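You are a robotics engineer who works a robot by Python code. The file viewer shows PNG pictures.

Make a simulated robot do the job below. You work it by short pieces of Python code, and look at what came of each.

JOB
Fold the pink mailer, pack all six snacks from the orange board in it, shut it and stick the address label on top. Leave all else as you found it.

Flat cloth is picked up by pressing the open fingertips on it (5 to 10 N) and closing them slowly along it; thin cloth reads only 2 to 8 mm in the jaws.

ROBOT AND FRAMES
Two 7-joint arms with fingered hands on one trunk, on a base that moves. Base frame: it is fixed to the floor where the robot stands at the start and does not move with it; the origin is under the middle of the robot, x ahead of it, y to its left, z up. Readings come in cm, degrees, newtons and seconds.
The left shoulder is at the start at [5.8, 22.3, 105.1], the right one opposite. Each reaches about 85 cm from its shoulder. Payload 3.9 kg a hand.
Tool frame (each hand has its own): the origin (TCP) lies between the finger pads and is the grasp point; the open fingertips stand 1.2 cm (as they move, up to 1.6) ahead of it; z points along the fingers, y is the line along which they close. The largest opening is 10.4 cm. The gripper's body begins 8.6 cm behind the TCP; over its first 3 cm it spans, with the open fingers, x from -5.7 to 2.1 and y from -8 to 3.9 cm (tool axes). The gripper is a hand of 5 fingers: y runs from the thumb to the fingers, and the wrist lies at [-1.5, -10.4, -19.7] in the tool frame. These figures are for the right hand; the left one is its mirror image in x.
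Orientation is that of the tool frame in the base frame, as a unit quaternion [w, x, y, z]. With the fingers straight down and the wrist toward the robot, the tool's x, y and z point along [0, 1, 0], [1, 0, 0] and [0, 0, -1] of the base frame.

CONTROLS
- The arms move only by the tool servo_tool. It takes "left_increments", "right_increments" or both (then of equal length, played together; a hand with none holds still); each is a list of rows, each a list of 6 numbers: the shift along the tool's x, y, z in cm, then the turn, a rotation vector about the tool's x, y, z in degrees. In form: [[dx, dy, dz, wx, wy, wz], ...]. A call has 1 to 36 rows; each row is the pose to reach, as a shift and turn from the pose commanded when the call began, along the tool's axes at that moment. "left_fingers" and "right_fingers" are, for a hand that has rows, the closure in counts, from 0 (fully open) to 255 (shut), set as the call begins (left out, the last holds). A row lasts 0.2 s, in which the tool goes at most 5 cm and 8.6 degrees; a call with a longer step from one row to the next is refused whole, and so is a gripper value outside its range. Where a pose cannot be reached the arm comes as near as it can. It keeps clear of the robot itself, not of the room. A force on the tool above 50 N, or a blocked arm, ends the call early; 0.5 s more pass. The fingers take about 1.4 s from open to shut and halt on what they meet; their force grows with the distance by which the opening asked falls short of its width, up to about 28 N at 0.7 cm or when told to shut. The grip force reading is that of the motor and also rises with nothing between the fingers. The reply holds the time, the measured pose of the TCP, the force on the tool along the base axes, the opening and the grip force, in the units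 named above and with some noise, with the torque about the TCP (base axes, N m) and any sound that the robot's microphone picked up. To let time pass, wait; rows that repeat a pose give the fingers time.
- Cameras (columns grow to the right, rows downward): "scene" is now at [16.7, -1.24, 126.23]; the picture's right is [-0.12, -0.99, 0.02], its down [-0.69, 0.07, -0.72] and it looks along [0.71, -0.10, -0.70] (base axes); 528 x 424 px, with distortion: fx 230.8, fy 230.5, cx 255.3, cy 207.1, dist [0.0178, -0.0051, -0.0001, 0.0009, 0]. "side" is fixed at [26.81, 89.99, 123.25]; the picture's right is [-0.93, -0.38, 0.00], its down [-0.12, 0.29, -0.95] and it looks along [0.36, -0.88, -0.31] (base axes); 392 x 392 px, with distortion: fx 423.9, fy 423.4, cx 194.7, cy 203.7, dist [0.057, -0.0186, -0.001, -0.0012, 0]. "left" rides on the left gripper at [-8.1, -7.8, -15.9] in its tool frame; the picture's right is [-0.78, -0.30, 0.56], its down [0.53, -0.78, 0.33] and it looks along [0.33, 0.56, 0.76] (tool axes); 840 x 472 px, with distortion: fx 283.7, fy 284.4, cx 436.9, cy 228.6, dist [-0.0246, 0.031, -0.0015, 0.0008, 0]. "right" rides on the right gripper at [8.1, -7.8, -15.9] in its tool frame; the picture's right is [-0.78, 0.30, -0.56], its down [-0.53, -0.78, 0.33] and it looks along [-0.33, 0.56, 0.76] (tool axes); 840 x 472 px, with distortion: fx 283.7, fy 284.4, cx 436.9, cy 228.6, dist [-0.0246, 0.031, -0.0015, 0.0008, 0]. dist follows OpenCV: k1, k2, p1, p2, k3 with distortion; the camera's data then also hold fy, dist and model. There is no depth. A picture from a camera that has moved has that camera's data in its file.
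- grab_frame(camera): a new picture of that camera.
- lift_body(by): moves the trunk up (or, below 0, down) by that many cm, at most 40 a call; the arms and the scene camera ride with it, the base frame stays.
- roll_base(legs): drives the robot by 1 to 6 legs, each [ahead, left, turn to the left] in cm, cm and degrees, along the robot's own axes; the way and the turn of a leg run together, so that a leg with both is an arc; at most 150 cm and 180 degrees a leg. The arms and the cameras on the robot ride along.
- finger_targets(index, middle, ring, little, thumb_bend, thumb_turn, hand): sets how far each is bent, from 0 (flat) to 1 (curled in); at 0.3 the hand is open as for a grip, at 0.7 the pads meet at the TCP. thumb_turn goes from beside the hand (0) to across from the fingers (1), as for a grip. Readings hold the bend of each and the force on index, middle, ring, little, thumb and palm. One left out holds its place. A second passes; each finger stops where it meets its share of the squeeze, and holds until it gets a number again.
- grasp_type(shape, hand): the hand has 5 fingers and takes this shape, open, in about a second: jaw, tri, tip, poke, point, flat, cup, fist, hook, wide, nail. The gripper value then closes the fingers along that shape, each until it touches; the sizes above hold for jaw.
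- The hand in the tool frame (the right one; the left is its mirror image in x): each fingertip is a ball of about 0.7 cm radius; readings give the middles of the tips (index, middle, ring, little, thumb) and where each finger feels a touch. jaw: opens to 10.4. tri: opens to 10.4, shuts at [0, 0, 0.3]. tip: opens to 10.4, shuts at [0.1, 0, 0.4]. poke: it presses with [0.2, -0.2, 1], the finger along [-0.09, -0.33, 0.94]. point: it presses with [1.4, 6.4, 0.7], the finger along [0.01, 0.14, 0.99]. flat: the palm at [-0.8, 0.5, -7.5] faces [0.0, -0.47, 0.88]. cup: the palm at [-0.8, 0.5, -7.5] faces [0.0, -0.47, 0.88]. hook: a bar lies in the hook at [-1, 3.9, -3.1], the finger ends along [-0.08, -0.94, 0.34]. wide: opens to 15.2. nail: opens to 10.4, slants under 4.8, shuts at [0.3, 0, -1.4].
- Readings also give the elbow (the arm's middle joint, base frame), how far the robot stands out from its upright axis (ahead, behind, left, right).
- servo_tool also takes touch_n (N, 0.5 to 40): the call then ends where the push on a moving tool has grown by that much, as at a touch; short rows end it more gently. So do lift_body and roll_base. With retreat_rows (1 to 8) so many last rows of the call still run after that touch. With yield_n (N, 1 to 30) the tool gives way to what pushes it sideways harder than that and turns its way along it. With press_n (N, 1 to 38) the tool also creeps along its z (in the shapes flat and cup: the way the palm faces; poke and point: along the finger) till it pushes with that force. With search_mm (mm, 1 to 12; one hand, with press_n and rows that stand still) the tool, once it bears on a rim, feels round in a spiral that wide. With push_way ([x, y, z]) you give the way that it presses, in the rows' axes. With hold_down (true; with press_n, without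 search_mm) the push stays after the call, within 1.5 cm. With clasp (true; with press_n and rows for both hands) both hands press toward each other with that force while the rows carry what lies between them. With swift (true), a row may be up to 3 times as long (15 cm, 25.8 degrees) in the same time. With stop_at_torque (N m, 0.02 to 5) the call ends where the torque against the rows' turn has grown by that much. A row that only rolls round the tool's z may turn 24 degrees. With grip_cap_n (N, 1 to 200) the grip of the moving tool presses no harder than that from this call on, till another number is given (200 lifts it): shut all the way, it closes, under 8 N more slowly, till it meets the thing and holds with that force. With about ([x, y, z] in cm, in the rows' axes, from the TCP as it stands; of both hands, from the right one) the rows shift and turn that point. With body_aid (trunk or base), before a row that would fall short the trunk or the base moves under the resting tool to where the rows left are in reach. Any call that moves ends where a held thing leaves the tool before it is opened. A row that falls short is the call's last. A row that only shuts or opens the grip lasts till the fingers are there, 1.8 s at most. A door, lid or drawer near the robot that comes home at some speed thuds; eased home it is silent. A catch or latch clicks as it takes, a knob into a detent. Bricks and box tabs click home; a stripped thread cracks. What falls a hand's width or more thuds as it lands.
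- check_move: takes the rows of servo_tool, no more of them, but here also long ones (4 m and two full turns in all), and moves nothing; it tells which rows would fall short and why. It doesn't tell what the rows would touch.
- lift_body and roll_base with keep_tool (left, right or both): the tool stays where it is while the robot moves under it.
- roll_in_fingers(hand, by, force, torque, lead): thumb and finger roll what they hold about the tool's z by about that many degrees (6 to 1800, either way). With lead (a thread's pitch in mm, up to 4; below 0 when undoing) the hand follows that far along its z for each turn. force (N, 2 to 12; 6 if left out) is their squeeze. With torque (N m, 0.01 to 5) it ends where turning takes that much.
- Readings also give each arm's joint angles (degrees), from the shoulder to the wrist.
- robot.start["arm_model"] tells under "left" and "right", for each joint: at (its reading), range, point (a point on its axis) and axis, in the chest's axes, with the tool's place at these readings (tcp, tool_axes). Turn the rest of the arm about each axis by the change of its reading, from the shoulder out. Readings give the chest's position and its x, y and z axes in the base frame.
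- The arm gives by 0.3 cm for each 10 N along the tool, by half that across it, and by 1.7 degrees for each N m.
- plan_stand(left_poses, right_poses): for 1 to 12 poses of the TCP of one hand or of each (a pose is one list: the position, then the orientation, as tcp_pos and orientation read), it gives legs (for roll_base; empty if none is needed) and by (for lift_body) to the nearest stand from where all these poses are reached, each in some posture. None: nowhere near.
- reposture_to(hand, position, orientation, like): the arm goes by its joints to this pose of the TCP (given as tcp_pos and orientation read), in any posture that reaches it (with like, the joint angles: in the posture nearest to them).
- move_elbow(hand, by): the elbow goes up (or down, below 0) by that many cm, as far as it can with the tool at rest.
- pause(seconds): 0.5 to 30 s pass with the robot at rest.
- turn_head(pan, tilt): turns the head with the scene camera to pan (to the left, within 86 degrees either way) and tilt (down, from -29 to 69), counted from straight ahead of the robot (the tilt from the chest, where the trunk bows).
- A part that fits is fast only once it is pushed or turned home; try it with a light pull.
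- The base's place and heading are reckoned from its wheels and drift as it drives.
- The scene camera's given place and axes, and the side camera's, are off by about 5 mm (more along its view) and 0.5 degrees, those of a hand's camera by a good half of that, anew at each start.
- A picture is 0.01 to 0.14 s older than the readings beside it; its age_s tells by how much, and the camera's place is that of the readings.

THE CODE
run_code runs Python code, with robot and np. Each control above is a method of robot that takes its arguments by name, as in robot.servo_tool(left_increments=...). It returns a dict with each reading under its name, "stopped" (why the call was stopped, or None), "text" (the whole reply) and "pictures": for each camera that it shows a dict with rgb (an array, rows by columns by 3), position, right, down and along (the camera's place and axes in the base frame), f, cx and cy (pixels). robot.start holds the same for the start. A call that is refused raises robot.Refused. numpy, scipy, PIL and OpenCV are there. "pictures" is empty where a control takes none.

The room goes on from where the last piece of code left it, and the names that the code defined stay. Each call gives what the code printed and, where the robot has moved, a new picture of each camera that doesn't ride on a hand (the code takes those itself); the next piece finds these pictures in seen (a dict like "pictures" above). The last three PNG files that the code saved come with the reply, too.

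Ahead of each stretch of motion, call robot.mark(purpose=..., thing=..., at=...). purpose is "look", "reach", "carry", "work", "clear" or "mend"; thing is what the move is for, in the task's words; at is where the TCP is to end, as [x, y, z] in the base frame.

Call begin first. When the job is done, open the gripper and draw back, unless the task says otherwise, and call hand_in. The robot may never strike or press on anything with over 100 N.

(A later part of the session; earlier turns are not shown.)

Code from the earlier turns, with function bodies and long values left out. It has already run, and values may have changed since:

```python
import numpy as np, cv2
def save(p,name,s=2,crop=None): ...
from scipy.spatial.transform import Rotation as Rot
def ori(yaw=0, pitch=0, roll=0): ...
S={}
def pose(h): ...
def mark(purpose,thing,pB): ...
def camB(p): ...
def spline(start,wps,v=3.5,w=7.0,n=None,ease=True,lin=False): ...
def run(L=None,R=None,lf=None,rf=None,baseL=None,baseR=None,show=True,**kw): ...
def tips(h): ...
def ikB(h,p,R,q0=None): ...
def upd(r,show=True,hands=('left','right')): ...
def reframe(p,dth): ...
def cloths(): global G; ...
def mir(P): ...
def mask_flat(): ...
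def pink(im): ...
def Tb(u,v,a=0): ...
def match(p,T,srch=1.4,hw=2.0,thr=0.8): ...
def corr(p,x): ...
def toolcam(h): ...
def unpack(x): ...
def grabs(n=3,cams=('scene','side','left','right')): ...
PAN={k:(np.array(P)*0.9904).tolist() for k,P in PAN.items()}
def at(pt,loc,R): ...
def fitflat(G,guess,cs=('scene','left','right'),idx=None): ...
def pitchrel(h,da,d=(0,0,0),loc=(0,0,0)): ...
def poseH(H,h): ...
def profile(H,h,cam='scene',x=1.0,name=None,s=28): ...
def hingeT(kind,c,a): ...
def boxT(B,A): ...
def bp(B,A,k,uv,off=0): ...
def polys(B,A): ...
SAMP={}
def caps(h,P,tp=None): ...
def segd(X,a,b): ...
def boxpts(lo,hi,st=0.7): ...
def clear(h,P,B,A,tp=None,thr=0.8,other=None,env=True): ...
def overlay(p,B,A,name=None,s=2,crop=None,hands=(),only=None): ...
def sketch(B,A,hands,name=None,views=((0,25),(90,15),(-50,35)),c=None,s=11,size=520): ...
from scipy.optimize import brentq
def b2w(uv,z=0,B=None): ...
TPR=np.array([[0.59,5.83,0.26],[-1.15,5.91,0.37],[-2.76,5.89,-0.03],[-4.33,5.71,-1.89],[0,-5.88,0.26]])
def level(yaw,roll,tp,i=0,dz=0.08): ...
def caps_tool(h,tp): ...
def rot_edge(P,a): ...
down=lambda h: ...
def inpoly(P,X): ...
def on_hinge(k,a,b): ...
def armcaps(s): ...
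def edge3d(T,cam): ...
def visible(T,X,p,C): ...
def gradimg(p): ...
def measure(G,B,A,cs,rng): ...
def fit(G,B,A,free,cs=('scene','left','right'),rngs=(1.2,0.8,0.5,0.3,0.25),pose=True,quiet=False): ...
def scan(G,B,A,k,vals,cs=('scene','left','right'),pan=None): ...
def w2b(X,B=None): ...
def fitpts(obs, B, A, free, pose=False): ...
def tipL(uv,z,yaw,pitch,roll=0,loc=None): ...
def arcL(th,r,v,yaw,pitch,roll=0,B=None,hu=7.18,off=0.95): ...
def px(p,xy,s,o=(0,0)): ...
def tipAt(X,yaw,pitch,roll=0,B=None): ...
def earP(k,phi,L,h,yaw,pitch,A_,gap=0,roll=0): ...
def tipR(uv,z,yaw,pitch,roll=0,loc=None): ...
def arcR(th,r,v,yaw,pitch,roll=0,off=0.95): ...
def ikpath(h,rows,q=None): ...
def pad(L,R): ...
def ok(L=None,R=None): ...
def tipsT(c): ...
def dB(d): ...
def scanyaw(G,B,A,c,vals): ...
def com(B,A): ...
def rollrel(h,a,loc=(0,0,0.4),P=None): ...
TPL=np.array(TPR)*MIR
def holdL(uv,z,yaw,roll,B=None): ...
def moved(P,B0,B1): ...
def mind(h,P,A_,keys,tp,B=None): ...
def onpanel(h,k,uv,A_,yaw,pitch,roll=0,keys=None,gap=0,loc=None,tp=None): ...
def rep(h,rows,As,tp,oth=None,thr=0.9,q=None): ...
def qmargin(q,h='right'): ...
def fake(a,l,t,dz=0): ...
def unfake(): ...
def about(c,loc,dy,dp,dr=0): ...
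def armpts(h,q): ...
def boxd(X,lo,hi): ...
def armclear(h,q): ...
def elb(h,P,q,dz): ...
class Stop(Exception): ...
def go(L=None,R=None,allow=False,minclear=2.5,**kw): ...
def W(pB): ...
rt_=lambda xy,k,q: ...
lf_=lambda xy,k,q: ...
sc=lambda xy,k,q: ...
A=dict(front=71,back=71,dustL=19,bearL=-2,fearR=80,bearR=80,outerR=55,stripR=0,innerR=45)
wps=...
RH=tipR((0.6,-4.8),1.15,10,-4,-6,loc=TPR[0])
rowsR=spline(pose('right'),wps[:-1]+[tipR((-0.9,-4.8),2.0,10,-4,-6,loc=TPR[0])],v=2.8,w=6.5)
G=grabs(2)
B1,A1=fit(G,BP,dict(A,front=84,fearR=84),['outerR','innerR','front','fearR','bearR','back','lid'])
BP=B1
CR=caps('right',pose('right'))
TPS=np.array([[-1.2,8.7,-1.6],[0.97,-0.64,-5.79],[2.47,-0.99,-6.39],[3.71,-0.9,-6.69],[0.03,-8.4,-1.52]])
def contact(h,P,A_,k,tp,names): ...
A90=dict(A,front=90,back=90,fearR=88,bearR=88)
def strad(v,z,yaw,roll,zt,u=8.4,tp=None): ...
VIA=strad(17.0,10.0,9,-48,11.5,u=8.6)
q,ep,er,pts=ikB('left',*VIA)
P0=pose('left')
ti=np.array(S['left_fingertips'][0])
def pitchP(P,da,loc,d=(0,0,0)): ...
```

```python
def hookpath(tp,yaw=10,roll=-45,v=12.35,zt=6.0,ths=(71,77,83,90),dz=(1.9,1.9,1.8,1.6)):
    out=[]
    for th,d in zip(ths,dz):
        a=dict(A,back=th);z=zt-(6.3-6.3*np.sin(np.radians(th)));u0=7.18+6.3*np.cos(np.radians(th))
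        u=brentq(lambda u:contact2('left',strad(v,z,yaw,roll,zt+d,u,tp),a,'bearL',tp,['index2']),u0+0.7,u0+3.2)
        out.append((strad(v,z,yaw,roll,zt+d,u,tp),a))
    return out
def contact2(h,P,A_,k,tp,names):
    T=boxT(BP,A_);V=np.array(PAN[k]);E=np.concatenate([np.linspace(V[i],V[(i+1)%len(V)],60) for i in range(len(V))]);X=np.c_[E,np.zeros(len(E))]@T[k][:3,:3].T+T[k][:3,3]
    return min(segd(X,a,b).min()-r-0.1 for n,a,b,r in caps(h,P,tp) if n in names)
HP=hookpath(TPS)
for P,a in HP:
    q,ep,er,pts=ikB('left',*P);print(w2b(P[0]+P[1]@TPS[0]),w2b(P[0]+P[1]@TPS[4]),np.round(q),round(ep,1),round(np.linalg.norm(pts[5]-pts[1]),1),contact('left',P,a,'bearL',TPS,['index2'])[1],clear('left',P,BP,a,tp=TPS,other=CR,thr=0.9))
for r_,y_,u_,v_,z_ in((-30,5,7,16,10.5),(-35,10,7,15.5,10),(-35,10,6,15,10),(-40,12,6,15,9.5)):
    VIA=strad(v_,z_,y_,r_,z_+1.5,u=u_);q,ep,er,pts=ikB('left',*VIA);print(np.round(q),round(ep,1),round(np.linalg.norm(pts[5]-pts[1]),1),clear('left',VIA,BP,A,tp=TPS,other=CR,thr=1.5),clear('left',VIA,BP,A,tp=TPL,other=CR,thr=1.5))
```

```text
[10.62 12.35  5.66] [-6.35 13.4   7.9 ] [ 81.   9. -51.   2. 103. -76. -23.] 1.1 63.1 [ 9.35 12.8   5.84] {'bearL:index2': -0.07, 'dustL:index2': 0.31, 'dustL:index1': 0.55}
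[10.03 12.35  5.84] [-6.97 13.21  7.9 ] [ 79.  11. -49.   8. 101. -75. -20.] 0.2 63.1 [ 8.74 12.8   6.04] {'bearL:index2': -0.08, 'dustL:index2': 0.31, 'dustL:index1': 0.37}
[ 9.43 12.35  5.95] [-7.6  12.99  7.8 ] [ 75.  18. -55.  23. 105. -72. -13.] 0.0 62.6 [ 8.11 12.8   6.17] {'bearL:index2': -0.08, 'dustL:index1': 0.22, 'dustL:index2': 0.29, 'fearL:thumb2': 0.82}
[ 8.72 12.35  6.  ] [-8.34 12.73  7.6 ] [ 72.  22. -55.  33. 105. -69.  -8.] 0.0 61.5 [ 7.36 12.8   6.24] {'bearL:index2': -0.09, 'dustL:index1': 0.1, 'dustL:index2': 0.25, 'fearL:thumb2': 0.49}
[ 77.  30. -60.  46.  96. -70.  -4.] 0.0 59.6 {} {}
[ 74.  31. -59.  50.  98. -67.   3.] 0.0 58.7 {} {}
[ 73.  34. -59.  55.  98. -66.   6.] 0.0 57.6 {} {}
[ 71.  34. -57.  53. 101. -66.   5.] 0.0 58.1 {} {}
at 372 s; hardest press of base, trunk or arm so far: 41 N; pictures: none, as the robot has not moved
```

```python
for yaw,roll,v in((15,-45,12.5),(18,-45,12.6),(12,-40,12.6),(16,-40,12.7),(8,-35,12.7),(12,-35,12.8),(20,-50,12.4)):
    HP=hookpath(TPS,yaw,roll,v,ths=(71,90),dz=(1.5,1.5));o=[]
    for P,a in HP:
        q,ep,er,pts=ikB('left',*P);o.append((np.round(w2b(P[0]+P[1]@TPS[4]),1),round(np.linalg.norm(pts[5]-pts[1]),1),round(ep,1),round(contact('left',P,a,'bearL',TPS,['index2'])[1][1],1),round(contact2('left',P,a,'dustL',TPS,['index1','index2']),2)))
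    print(yaw,roll,v,o)
```

```text
15 -45 12.5 [(array([-6.3, 11.6,  7.5]), np.float64(61.9), np.float64(0.0), np.float64(13.2), np.float64(0.37)), (array([-8.2, 11.3,  7.5]), np.float64(59.7), np.float64(0.0), np.float64(13.2), np.float64(0.08))]
18 -45 12.6 [(array([-6.2, 10.9,  7.5]), np.float64(61.0), np.float64(0.0), np.float64(13.2), np.float64(0.38)), (array([-8.1, 10.5,  7.5]), np.float64(58.7), np.float64(0.0), np.float64(13.2), np.float64(0.04))]
12 -40 12.6 [(array([-6.4, 12.2,  7.5]), np.float64(61.8), np.float64(0.0), np.float64(13.2), np.float64(0.32)), (array([-8.4, 11.9,  7.5]), np.float64(59.6), np.float64(0.0), np.float64(13.2), np.float64(-0.04))]
16 -40 12.7 [(array([-6.3, 11.1,  7.5]), np.float64(60.6), np.float64(0.0), np.float64(13.2), np.float64(0.3)), (array([-8.2, 10.8,  7.5]), np.float64(58.3), np.float64(0.0), np.float64(13.2), np.float64(-0.11))]
8 -35 12.7 [(array([-6.5, 13.1,  7.5]), np.float64(62.1), np.float64(0.0), np.float64(13.2), np.float64(0.29)), (array([-8.4, 12.9,  7.5]), np.float64(59.8), np.float64(0.0), np.float64(13.2), np.float64(-0.13))]
12 -35 12.8 [(array([-6.4, 12. ,  7.5]), np.float64(60.8), np.float64(0.0), np.float64(13.2), np.float64(0.28)), (array([-8.4, 11.8,  7.5]), np.float64(58.6), np.float64(0.0), np.float64(13.2), np.float64(-0.19))]
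20 -50 12.4 [(array([-6.1, 10.6,  7.5]), np.float64(61.5), np.float64(0.0), np.float64(13.2), np.float64(0.39)), (array([-8. , 10.2,  7.5]), np.float64(59.1), np.float64(0.0), np.float64(13.2), np.float64(0.12))]
at 372 s; hardest press of base, trunk or arm so far: 41 N; pictures: none, as the robot has not moved
```

```python
P0=pose('left');ti=np.array(S['left_fingertips'][0])
rows=[pitchP(P0,-3,ti),pitchP(P0,-6,ti,(0,0,0.1)),pitchP(P0,-8,ti,(0,0,0.2))]
mark('clear','pink mailer (thumb out of the slot)',rows[-1][0])
go(L=rows)
print(w2b(tips('left')),w2b(tips('right')))
G=grabs(2);save(G['right'],'a.png',1.5);save(G['left'],'b.png',1.5)
```

```text
t 374.1 stopped: None
   left_touch : [[-0.9, 5.83, 1.03], None, None, None, None]
   right_still pressing with : 16
   right_touch : [None, [-0.72, 6.08, 1.09], None, None, [0.24, -3.45, -4.93]]
   hardest press of base, trunk or arm so far : 41 N
   stops so far : 1
  left B [ 55.88 -31.81   1.48] ypr [-127.76   -2.39   27.34] F [ 1.2  -3.85 16.  ] gap 9.56 ff [16.3, 0.1, 0.0, 0.1, 0.0, 0.0] q [ 68.  20. -59.  54.  93. -66. -98.]
  right B [ 43.18 -35.05   1.18] ypr [-31.91  -1.92  -6.08] F [-6.79  1.7  15.6 ] gap 9.38 ff [0.0, 16.0, 0.0, 0.0, 0.3, 0.0] q [  94.    6. -111.   86.   58.  -80.  100.]
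  elbow left [33.19  0.87 19.35] (9.0, 'disp')
[[ 2.43 -0.43  0.71]
 [ 3.81 -1.07  1.38]
 [ 5.2  -1.04  2.55]
 [ 5.65 -0.84  4.93]
 [ 1.73 10.74  1.45]] [[  0.46  -4.47   0.74]
 [  0.89  -6.22   0.91]
 [  1.15  -7.72   1.26]
 [  1.14  -9.2    3.34]
 [-11.14  -6.99   1.29]]
at 378 s; hardest press of base, trunk or arm so far: 41 N; pictures: scene, side, a.png, b.png
```

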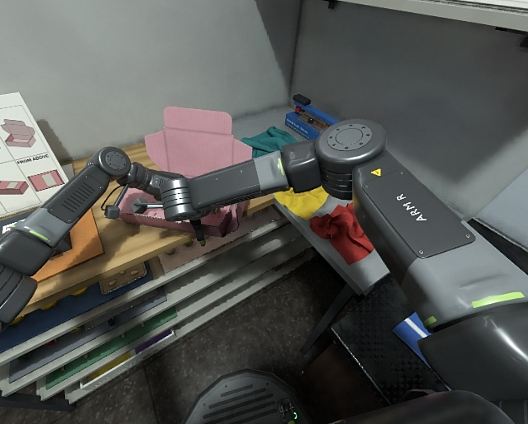

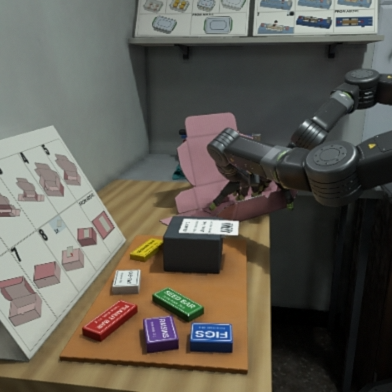

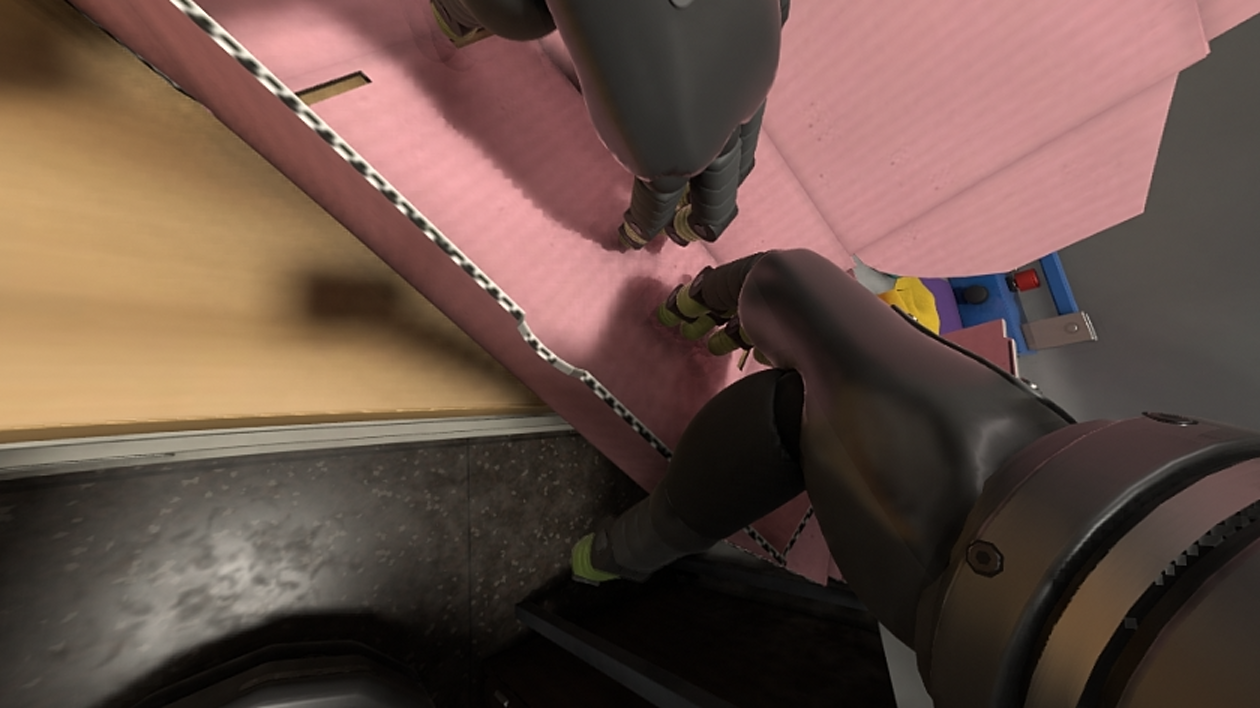

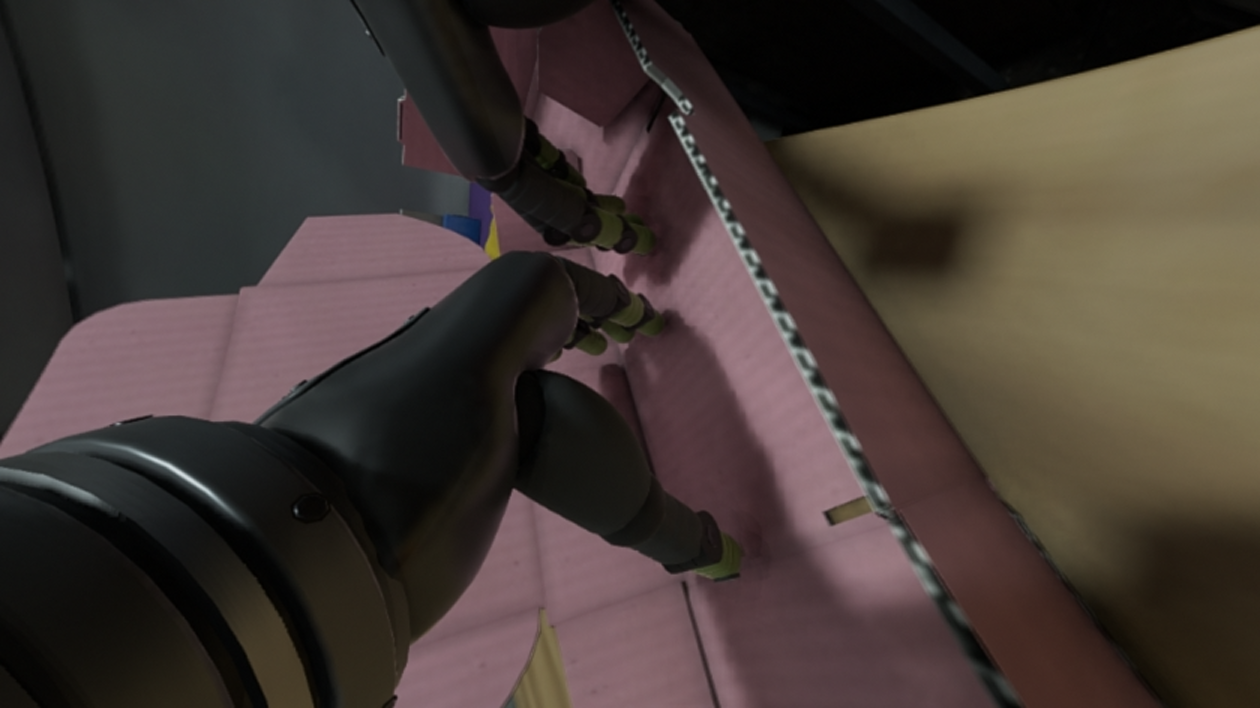

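```python
P0=pose('right');up=np.array([0,0,1.])
rows=[(P0[0]+up*0.7,P0[1]),(P0[0]+up*0.9+dB((0.5,0)),P0[1]),(P0[0]+up*0.8+dB((1.0,0)),P0[1]),(P0[0]+up*0.3+dB((1.05,0)),P0[1])]
mark('work','pink mailer (front wall upright)',rows[-1][0])
go(R=rows)
print(w2b(tips('right')))
run(R=[pose('right')]*3,press_n=14,push_way=down('right'),hold_down=True)
G=grabs(2);print(w2b(tips('right')),S['right_finger forces'])
B1,A1=fit(G,BP,dict(A,front=88,fearR=86),['front','back','lid','outerR','innerR'])
overlay(G['left'],B1,A1,'a.png',1.5);overlay(G['right'],B1,A1,'b.png',1.5)
```

```text
t 380.7 stopped: None
   left_touch : [[-0.99, 5.9, 0.94], None, None, None, None]
   right_touch : [None, [-0.69, 5.65, 1.18], None, None, [0.33, -3.57, -4.77]]
   hardest press of base, trunk or arm so far : 41 N
   stops so far : 1
  left B [ 55.93 -31.82   1.52] ypr [-127.95   -2.61   27.55] F [ 0.36 -1.62 16.9 ] gap 9.54 ff [16.6, 0.0, 0.0, 0.0, 0.0, 0.1] q [ 68.  20. -59.  54.  93. -66. -98.]
  right B [ 44.07 -35.61   1.52] ypr [-31.72  -2.72  -5.81] F [-5.28  3.93 13.2 ] gap 9.19 ff [0.0, 11.3, 0.1, 0.0, 2.6, 0.0] q [  94.    7. -110.   84.   58.  -79.   98.]
  elbow right [ 19.73 -53.43  31.78] (17.8, 'bench')
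[[  1.49  -4.29   1.  ]
 [  1.44  -6.12   0.97]
 [  2.19  -7.53   1.5 ]
 [  2.22  -9.02   3.58]
 [-10.1   -6.83   1.72]]
t 382.0 stopped: None
   left_mean force : [1.73, -3.12, 16.44]
   left_touch : [[-1.0, 5.93, 1.03], None, None, None, None]
   right_mean force : [-5.44, 2.05, 13.54]
   right_still pressing with : 14
   right_touch : [None, [-0.7, 6.38, 1.16], None, None, [0.22, -3.67, -5.12]]
   hardest press of base, trunk or arm so far : 41 N
   stops so far : 1
  left B [ 55.93 -31.82   1.52] ypr [-127.95   -2.61   27.55] F [ 1.48 -4.42 16.3 ] gap 9.54 ff [16.7, 0.1, 0.0, 0.0, 0.1, 0.0] q [ 68.  20. -59.  55.  93. -66. -98.]
  right B [ 43.99 -35.58   1.38] ypr [-31.83  -2.3   -5.82] F [-4.79  2.9  13.4 ] gap 9.11 ff [0.0, 12.4, 0.0, 0.0, 1.7, 0.0] q [  94.    7. -110.   84.   58.  -79.   98.]
[[ 1.42 -4.33  0.9 ]
 [ 2.   -6.02  1.  ]
 [ 2.11 -7.57  1.41]
 [ 2.12 -9.06  3.49]
 [-9.63 -6.83  1.42]] [0.0, 12.4, 0.0, 0.0, 1.7, 0.0]
fit [ 51.05 -33.85 -41.23] {'front': 90.7, 'back': 73.1, 'lid': -2.0, 'outerR': 49.2, 'innerR': 49.8} [('scene', 163, 163, 1.0), ('left', 158, 164, 0.86), ('right', 96, 104, 0.8)] med 0.26
at 386 s; hardest press of base, trunk or arm so far: 41 N; pictures: scene, side, a.png, b.png
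```

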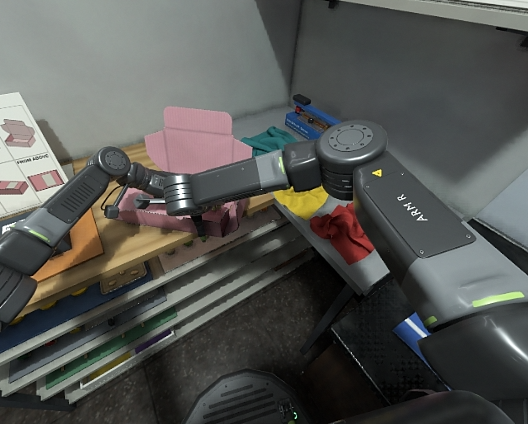

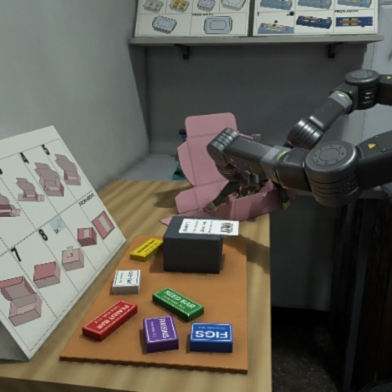

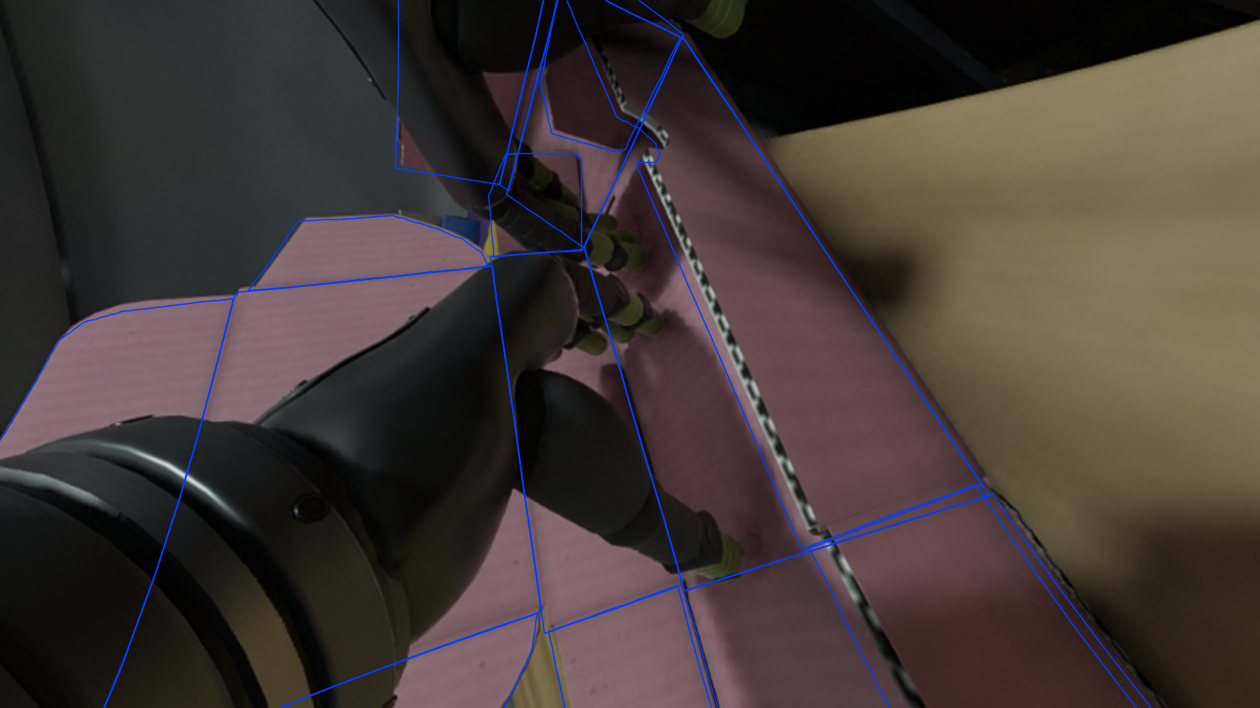

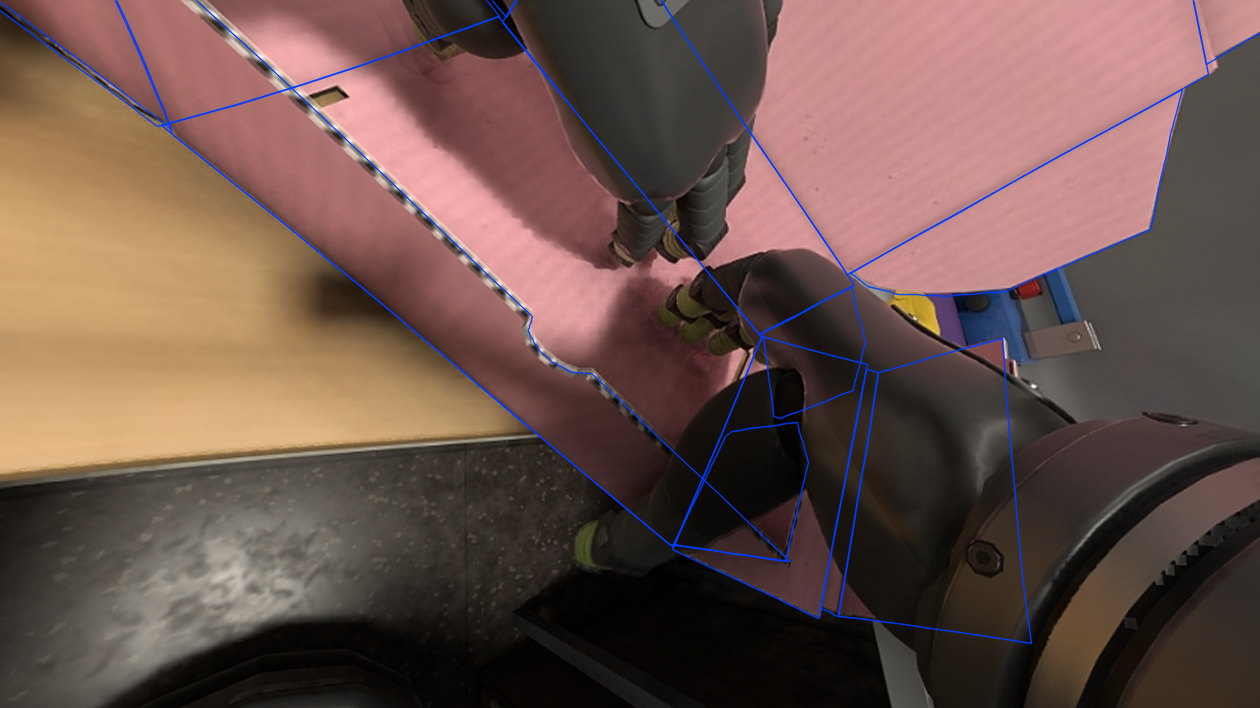

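```python
BP=B1;A.update(front=90,back=71.5,lid=0,outerR=50,innerR=50,fearR=87)
CR=caps('right',pose('right'))
VIA=strad(15.8,10.0,14,-38,11.3,u=7.2)
P0=pose('left')
wps=[(P0[0]+dB((-0.8,0.8,3.0)),P0[1]),tipL((1.5,4.5),8.0,-62,0,12,loc=TPL[0]),tipL((3.2,10.5),10.0,-25,0,-12,loc=TPL[0]),VIA]
rowsL=spline(P0,wps,v=3.0,w=7.8);print(len(rowsL))
rep('left',rowsL,[A]*len(rowsL),TPL,CR)
print([armclear('left',x[0]) for x in ikpath('left',rowsL)],ok(L=rowsL))
```

```text
18
[ 2.06 -0.79  2.13] [ 69.  20. -59.  55.  93. -67. -97.] 0.0 {'H:index1:middle1': 1.33, 'H:index1:middle2': 1.48, 'H:index2:middle2': 1.67, 'H:index2:middle1': 1.7, 'H:index1:index1': 1.73, 'H:index1:index2': 1.78, 'H:index2:index2': 1.92}
[1.53 0.05 4.39] [ 71.  22. -59.  58.  93. -68. -92.] 0.0 {}
[1.4  1.22 5.83] [ 72.  24. -59.  60.  92. -69. -83.] 0.0 {}
[1.35 2.59 6.93] [ 73.  25. -59.  60.  92. -71. -76.] 0.0 {}
[1.4  3.92 7.71] [ 75.  26. -59.  59.  92. -72. -69.] 0.0 {}
[1.62 5.   8.3 ] [ 75.  26. -59.  58.  92. -72. -62.] 0.0 {}
[1.87 6.06 8.87] [ 76.  27. -59.  57.  92. -73. -56.] 0.0 {}
[2.13 7.15 9.35] [ 76.  27. -59.  56.  92. -73. -50.] 0.0 {}
[2.41 8.21 9.71] [ 77.  27. -59.  55.  92. -73. -44.] 0.0 {}
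[2.71 9.21 9.94] [ 77.  28. -59.  53.  92. -73. -38.] 0.0 {}
[ 3.03 10.11 10.02] [ 77.  28. -59.  52.  92. -73. -32.] 0.0 {}
[ 3.36 10.87 10.02] [ 77.  28. -58.  51.  93. -72. -26.] 0.0 {}
[ 3.65 11.6  10.  ] [ 76.  29. -58.  51.  94. -72. -20.] 0.0 {}
[ 3.88 12.34  9.88] [ 75.  29. -57.  51.  94. -70. -14.] 0.0 {}
[ 4.06 13.06  9.64] [ 74.  30. -56.  51.  95. -69.  -8.] 0.0 {}
[ 4.18 13.74  9.29] [ 73.  31. -56.  52.  95. -68.  -2.] 0.0 {}
[ 4.25 14.38  8.82] [ 72.  32. -55.  53.  96. -66.   5.] 0.0 {}
[ 4.26 14.68  8.53] [ 71.  33. -55.  54.  96. -65.   8.] 0.0 {}
[(9.4, 'disp'), (10.3, 'disp'), (11.0, 'disp'), (11.7, 'disp'), (12.3, 'disp'), (12.6, 'disp'), (12.8, 'disp'), (13.0, 'disp'), (13.1, 'disp'), (13.2, 'disp'), (12.8, 'poster'), (12.3, 'poster'), (11.8, 'poster'), (11.4, 'poster'), (11.3, 'poster'), (10.8, 'disp'), (10.1, 'disp'), (9.7, 'disp')] True
at 389 s; hardest press of base, trunk or arm so far: 41 N; pictures: scene, side
```

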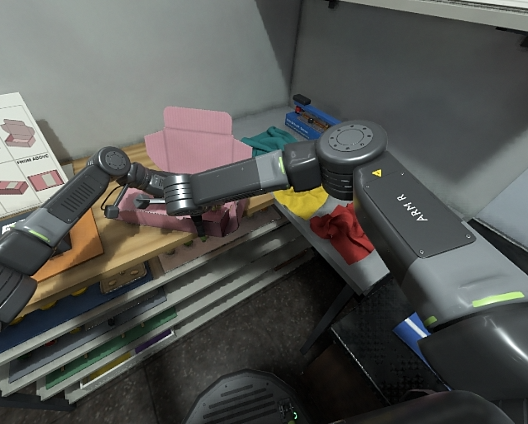

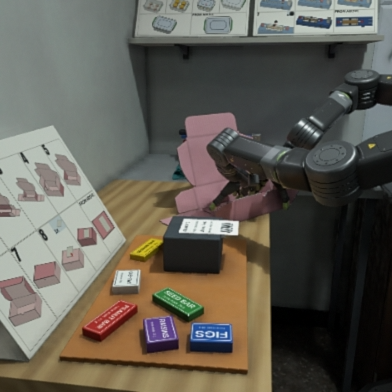

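```python
mark('reach','pink mailer (front and back wall)',VIA[0])
go(L=rowsL)
upd(robot.finger_targets(index=0.07,middle=1,ring=1,little=1,thumb_bend=0,thumb_turn=1,hand='left'))
TPS=np.array(S['left_fingertips']);print(TPS,np.linalg.norm(TPS[0]-TPS[4]))
G=grabs(2);print(w2b(tips('right')),S['right_finger forces'],w2b(tips('left')))
B1,A1=fit(G,BP,A,['front','back','lid','outerR','innerR','dustL','bearL','fearL'])
overlay(G['left'],B1,A1,'a.png',1.5,hands=[caps('left',pose('left'))[:2]]);overlay(G['right'],B1,A1,'b.png',1.5,hands=[caps('left',pose('left'))[:2]]);overlay(G['scene'],B1,A1,'c.png',4,(70,90,300,290))
```

```text
t 394.6 stopped: None
   right_still pressing with : 14
   right_touch : [None, [-0.68, 6.23, 1.14], None, None, [0.26, -3.52, -4.95]]
   hardest press of base, trunk or arm so far : 41 N
   stops so far : 1
  left B [ 59.3  -21.93   8.53] ypr [-27.57  -9.22 -35.7 ] F [-0.38 -0.33  1.5 ] gap 9.77 ff [0.1, 0.1, 0.0, 0.0, 0.0, 0.1] q [ 71.  33. -57.  56.  94. -64.  10.]
  right B [ 44.16 -35.65   1.47] ypr [-32.16  -1.97  -6.18] F [-4.14  0.71 13.7 ] gap 9.11 ff [0.1, 14.0, 0.0, 0.0, 0.5, 0.0] q [  94.    6. -110.   84.   58.  -79.   98.]
  elbow left [33.33  8.49 22.28] (9.9, 'disp')
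t 396.2 stopped: None
   left_mean force : [0.0, -0.04, 0.12]
   right_mean force : [-4.75, -0.51, 14.67]
   right_still pressing with : 14
   right_touch : [None, [-0.71, 6.2, 1.08], None, None, [0.22, -3.54, -4.97]]
   hardest press of base, trunk or arm so far : 41 N
   stops so far : 1
  left B [ 59.28 -21.92   8.51] ypr [-27.51  -9.4  -35.72] F [-0.85 -0.12  0.7 ] gap 13.88 ff [0.0, 0.0, 0.0, 0.0, 0.1, 0.0] q [ 71.  33. -57.  56.  94. -64.  10.]
  right B [ 44.16 -35.65   1.45] ypr [-32.16  -2.07  -6.12] F [-4.14  0.71 14.5 ] gap 9.1 ff [0.1, 14.2, 0.0, 0.0, 0.6, 0.0] q [  94.    7. -110.   84.   58.  -79.   98.]
[[-0.88  7.52 -0.51]
 [ 1.03  0.77 -0.57]
 [ 2.68  0.68 -0.55]
 [ 4.16  1.   -1.1 ]
 [-0.2  -7.78 -0.74]] 15.316830612107715
[[ 1.65 -4.38  0.99]
 [ 1.98 -6.13  0.92]
 [ 2.31 -7.63  1.51]
 [ 2.31 -9.1   3.6 ]
 [-9.48 -6.71  1.46]] [0.1, 14.2, 0.0, 0.0, 0.6, 0.0] [[ 5.89 15.07  8.43]
 [-1.1  15.66  8.26]
 [-1.51 16.93  7.3 ]
 [-1.47 18.47  6.83]
 [-9.25 13.58 10.25]]
fit [ 51.12 -33.88 -41.44] {'front': 90.6, 'back': 69.8, 'lid': 2.9, 'outerR': 49.6, 'innerR': 49.2, 'dustL': 19.5, 'bearL': -0.2, 'fearL': -0.7} [('scene', 211, 211, 1.0), ('left', 226, 227, 0.9), ('right', 132, 133, 0.84)] med 0.16
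at 400 s; hardest press of base, trunk or arm so far: 41 N; pictures: scene, side, a.png, b.png, c.png
```

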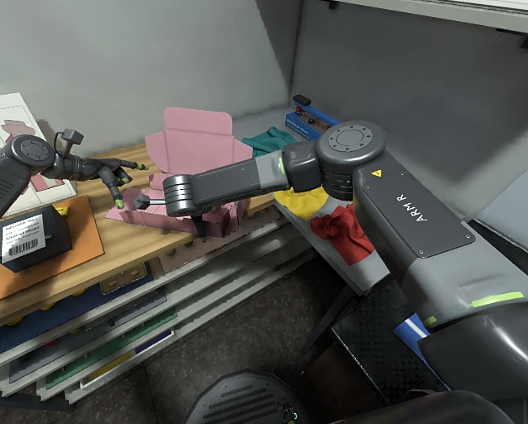

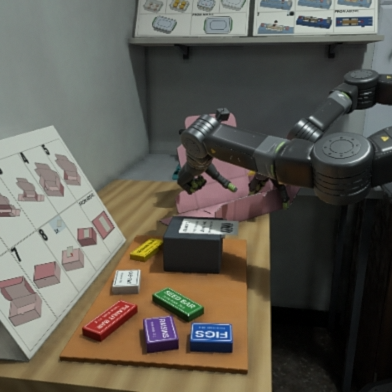

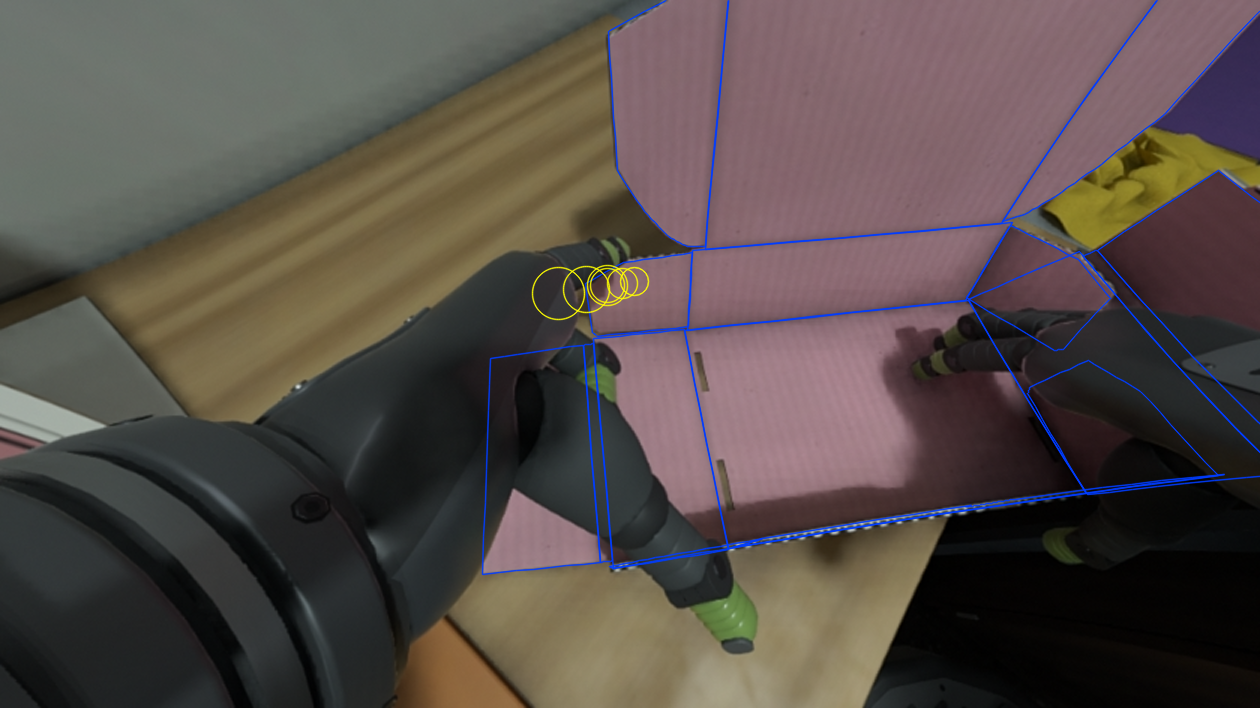

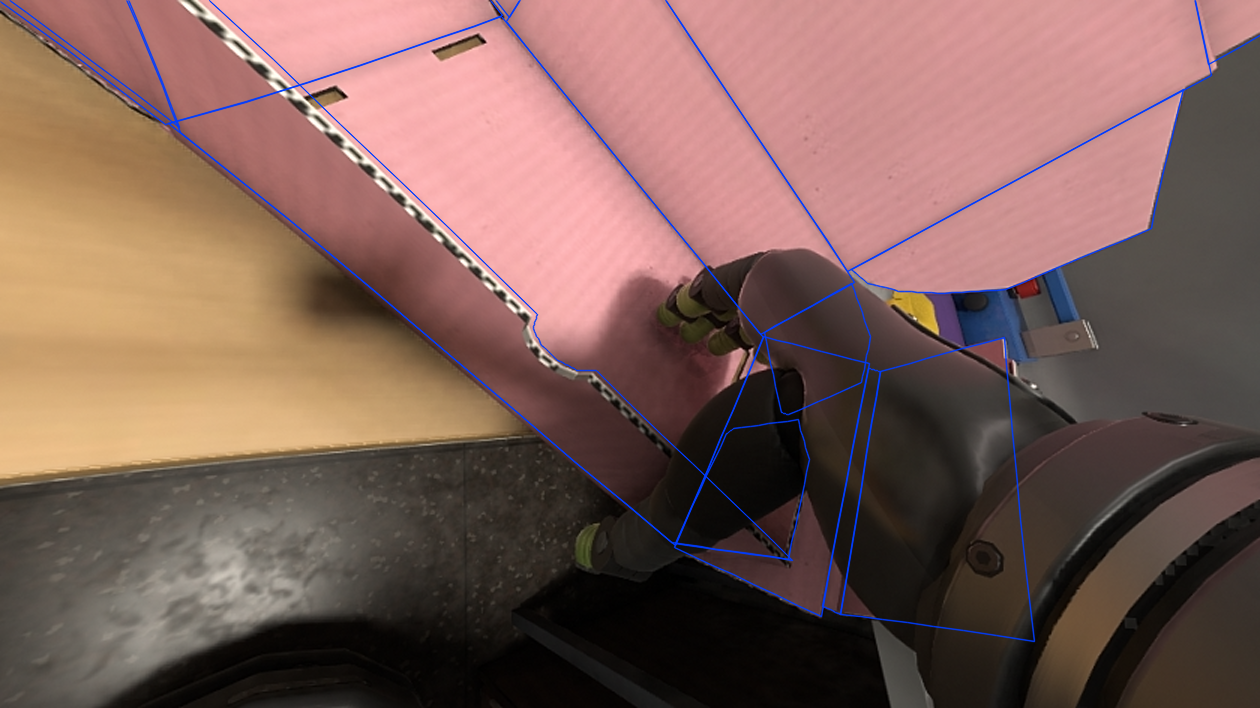

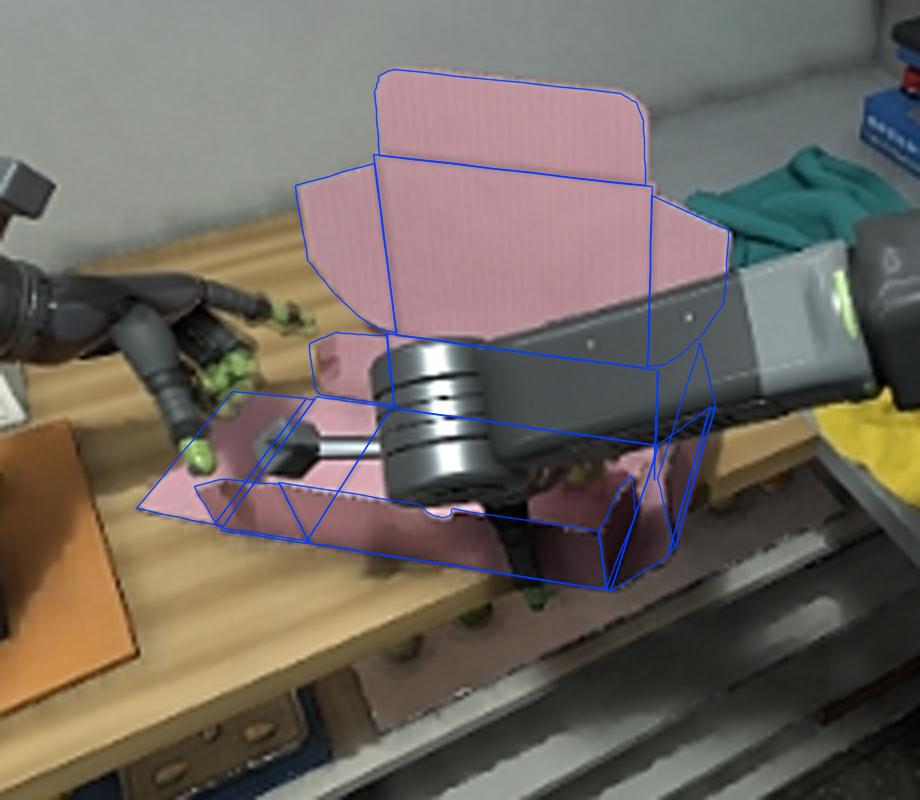

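```python
r=robot.grab_frame(camera='left');print([k for k in r]);print(r['text'][:600])
if 'left_fingertips' not in r: r=robot.pause(seconds=0.5)
upd(r);print(S['left_fingertips'],S['left_bend'])
```

```text
['stopped', 'text', 'taken', 'pictures']
taken
t 403.4 stopped: None
   left_mean force : [0.33, -0.03, 0.12]
   right_mean force : [-4.08, 0.03, 14.02]
   right_still pressing with : 14
   right_touch : [None, [-0.74, 6.22, 1.05], None, None, [0.15, -3.68, -4.99]]
   hardest press of base, trunk or arm so far : 41 N
   stops so far : 1
  left B [ 59.29 -21.92   8.51] ypr [-27.51  -9.4  -35.72] F [0.06 0.29 0.2 ] gap 15.28 ff [0.0, 0.0, 0.1, 0.0, 0.0, 0.0] q [ 71.  33. -57.  56.  94. -64.  10.]
  right B [ 44.17 -35.65   1.44] ypr [-31.9   -2.08  -6.11] F [-3.3   1.75 14.6 ] gap 9.02 ff [0.0, 14.2, 0.0, 0.0, 0.8, 0.1] q [  94.    7. -110.   84.   58.  -79.   98.]
[[-1.03, 8.93, -1.53], [0.96, -0.68, -5.69], [2.52, -0.95, -6.19], [3.64, -0.89, -6.68], [-0.15, -7.89, -0.85]] [0.06, 1.0, 1.0, 1.0, 0.0, 0.96]
at 404 s; hardest press of base, trunk or arm so far: 41 N; pictures: scene, side
```

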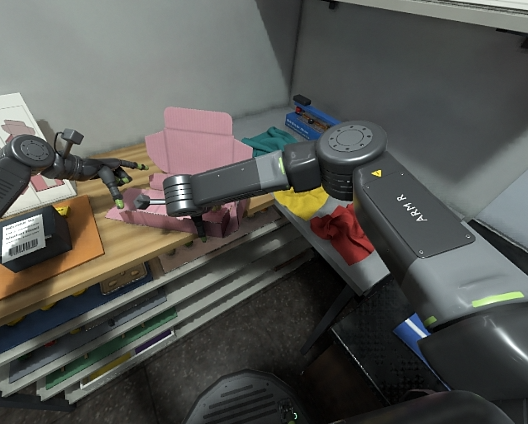

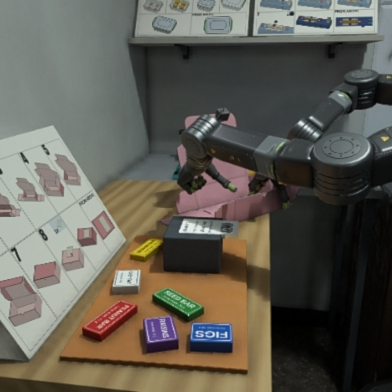

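```python
TPS=np.array(S['left_fingertips'])
B1,A1=fit(G,BP,A,['front','back','outerR','innerR','dustL'],cs=('scene','left'))
BP=B1;A.update(back=A1['back'],dustL=A1['dustL'],outerR=49.5,innerR=49.5)
def hookP(th,off,v=12.75,yaw=15,roll=-44,dzt=1.4,sink=0.0):
    a=dict(A,back=th);e=w2b(bp(BP,a,'bearL',(13.3,13.0)));u=e[0]+off
    z=brentq(lambda z:contact2('left',strad(v,z,yaw,roll,6.3+dzt,u,TPS),a,'bearL',TPS,['index2']),e[2]+0.1-0.3*off,e[2]+1.8)
    return strad(v,z-sink,yaw,roll,6.3+dzt,u,TPS),a
for th in(A['back'],80,90):
    P,a=hookP(th,1.05);q,ep,er,pts=ikB('left',*P)
    print(w2b(P[0]+P[1]@TPS[0]),w2b(P[0]+P[1]@TPS[4]),np.round(q),round(ep,1),round(np.linalg.norm(pts[5]-pts[1]),1),contact('left',P,a,'bearL',TPS,['index2'])[1],clear('left',P,BP,a,tp=TPS,other=CR,thr=0.9))
```

```text
fit [ 51.1  -33.93 -41.38] {'front': 90.6, 'back': 71.5, 'outerR': 50.0, 'innerR': 49.3, 'dustL': 18.5} [('scene', 210, 210, 1.0), ('left', 225, 227, 0.89)] med 0.12
[10.24 12.75  6.11] [-6.47 11.13  7.7 ] [ 71.  22. -54.  37. 100. -65.  -0.] 0.0 61.0 [ 9.3  12.8   5.86] {'bearL:index2': -0.06, 'dustL:index2': 0.16, 'front:thumb2': 0.46, 'fearL:thumb2': 0.61}
[ 9.36 12.75  6.36] [-7.34 10.88  7.7 ] [ 69.  26. -54.  45. 100. -63.   3.] 0.0 59.8 [ 8.43 12.8   6.11] {'bearL:index2': -0.07, 'dustL:index2': 0.08, 'front:thumb2': 0.19, 'fearL:thumb2': 0.37, 'dustL:index1': 0.62}
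[ 8.3  12.75  6.47] [-8.4  10.77  7.7 ] [ 67.  29. -54.  51.  99. -62.   6.] 0.0 58.6 [ 7.36 12.8   6.24] {'bearL:index2': -0.08, 'dustL:index2': -0.03, 'dustL:index1': 0.11, 'front:thumb2': 0.62, 'fearL:thumb2': 0.77}
at 404 s; hardest press of base, trunk or arm so far: 41 N; pictures: none, as the robot has not moved
```

```python
PL,a=hookP(A['back'],1.05,v=12.9,dzt=2.0)
def sh(P,d): return (P[0]+dB(d),P[1])
pre=sh(PL,(0.05,0.7,0.9))
rowsL=spline(pose('left'),[sh(PL,(-0.6,1.9,2.3)),pre],v=1.6,w=4)
rep('left',rowsL,[A]*len(rowsL),TPS,CR)
mark('reach','pink mailer (back wall, by its ear)',PL[0])
go(L=rowsL,show=False)
print(w2b(tips('left'))[[0,4]])
go(L=spline(pose('left'),[sh(PL,(0,0.1,0.2)),sh(PL,(0,0,-0.25))],v=0.3,ease=False),touch_n=2,allow=True)
G=grabs(2);print(w2b(tips('left'))[[0,4]],S['left_finger forces'])
B1,A1=fit(G,BP,A,['front','back','dustL','bearL'],cs=('scene','left'))
overlay(G['left'],B1,A1,'a.png',3,(300,80,620,450));overlay(G['scene'],B1,A1,'c.png',6,(100,130,230,250));save(G['side'],'b.png',5,(150,130,290,250))
```

```text
[ 7.76 15.82  9.02] [ 72.  31. -56.  50.  96. -66.   6.] 0.0 {}
[ 8.75 15.56  8.74] [ 74.  26. -55.  40.  99. -69.   1.] 0.0 {}
[ 9.52 14.95  8.42] [ 77.  20. -53.  27. 101. -73.  -5.] 0.0 {'dustL:index2': 0.61}
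[10.11 14.04  7.55] [ 77.  18. -53.  23. 101. -73.  -7.] 0.0 {'dustL:index2': 0.37}
[10.29 13.6   6.96] [ 76.  17. -53.  23. 101. -72.  -7.] 0.0 {'dustL:index2': 0.35, 'bearL:index2': 0.65}
  elbow left [34.52 -0.27 24.07] (8.2, 'poster')
[[10.3  13.6   6.72]
 [-6.36 12.52  9.05]]
t 408.4 stopped: None
   right_still pressing with : 14
   right_touch : [None, [-0.67, 6.23, 1.11], None, None, [0.15, -3.55, -4.99]]
   hardest press of base, trunk or arm so far : 41 N
   stops so far : 1
  left B [ 59.91 -25.84   6.01] ypr [-26.66 -15.54 -44.17] F [ 0.02  0.1  -0.1 ] gap 15.27 ff [0.1, 0.0, 0.0, 0.1, 0.0, 0.0] q [ 74.  18. -53.  27. 101. -71.  -6.]
  right B [ 44.17 -35.64   1.46] ypr [-31.9   -2.17  -6.05] F [-4.    1.81 15.2 ] gap 9.02 ff [0.0, 14.7, 0.0, 0.0, 0.7, 0.0] q [  94.    7. -110.   84.   58.  -79.   98.]
  elbow left [34.24 -0.02 23.29] (7.8, 'disp')
[[10.33 12.84  6.07]
 [-6.36 11.88  8.22]] [0.1, 0.0, 0.0, 0.1, 0.0, 0.0]
fit [ 51.16 -34.1  -41.35] {'front': 90.4, 'back': 71.8, 'dustL': 18.9, 'bearL': -4.3} [('scene', 207, 207, 1.0), ('left', 219, 224, 0.85)] med 0.13
at 412 s; hardest press of base, trunk or arm so far: 41 N; pictures: scene, side, a.png, c.png, b.png
```

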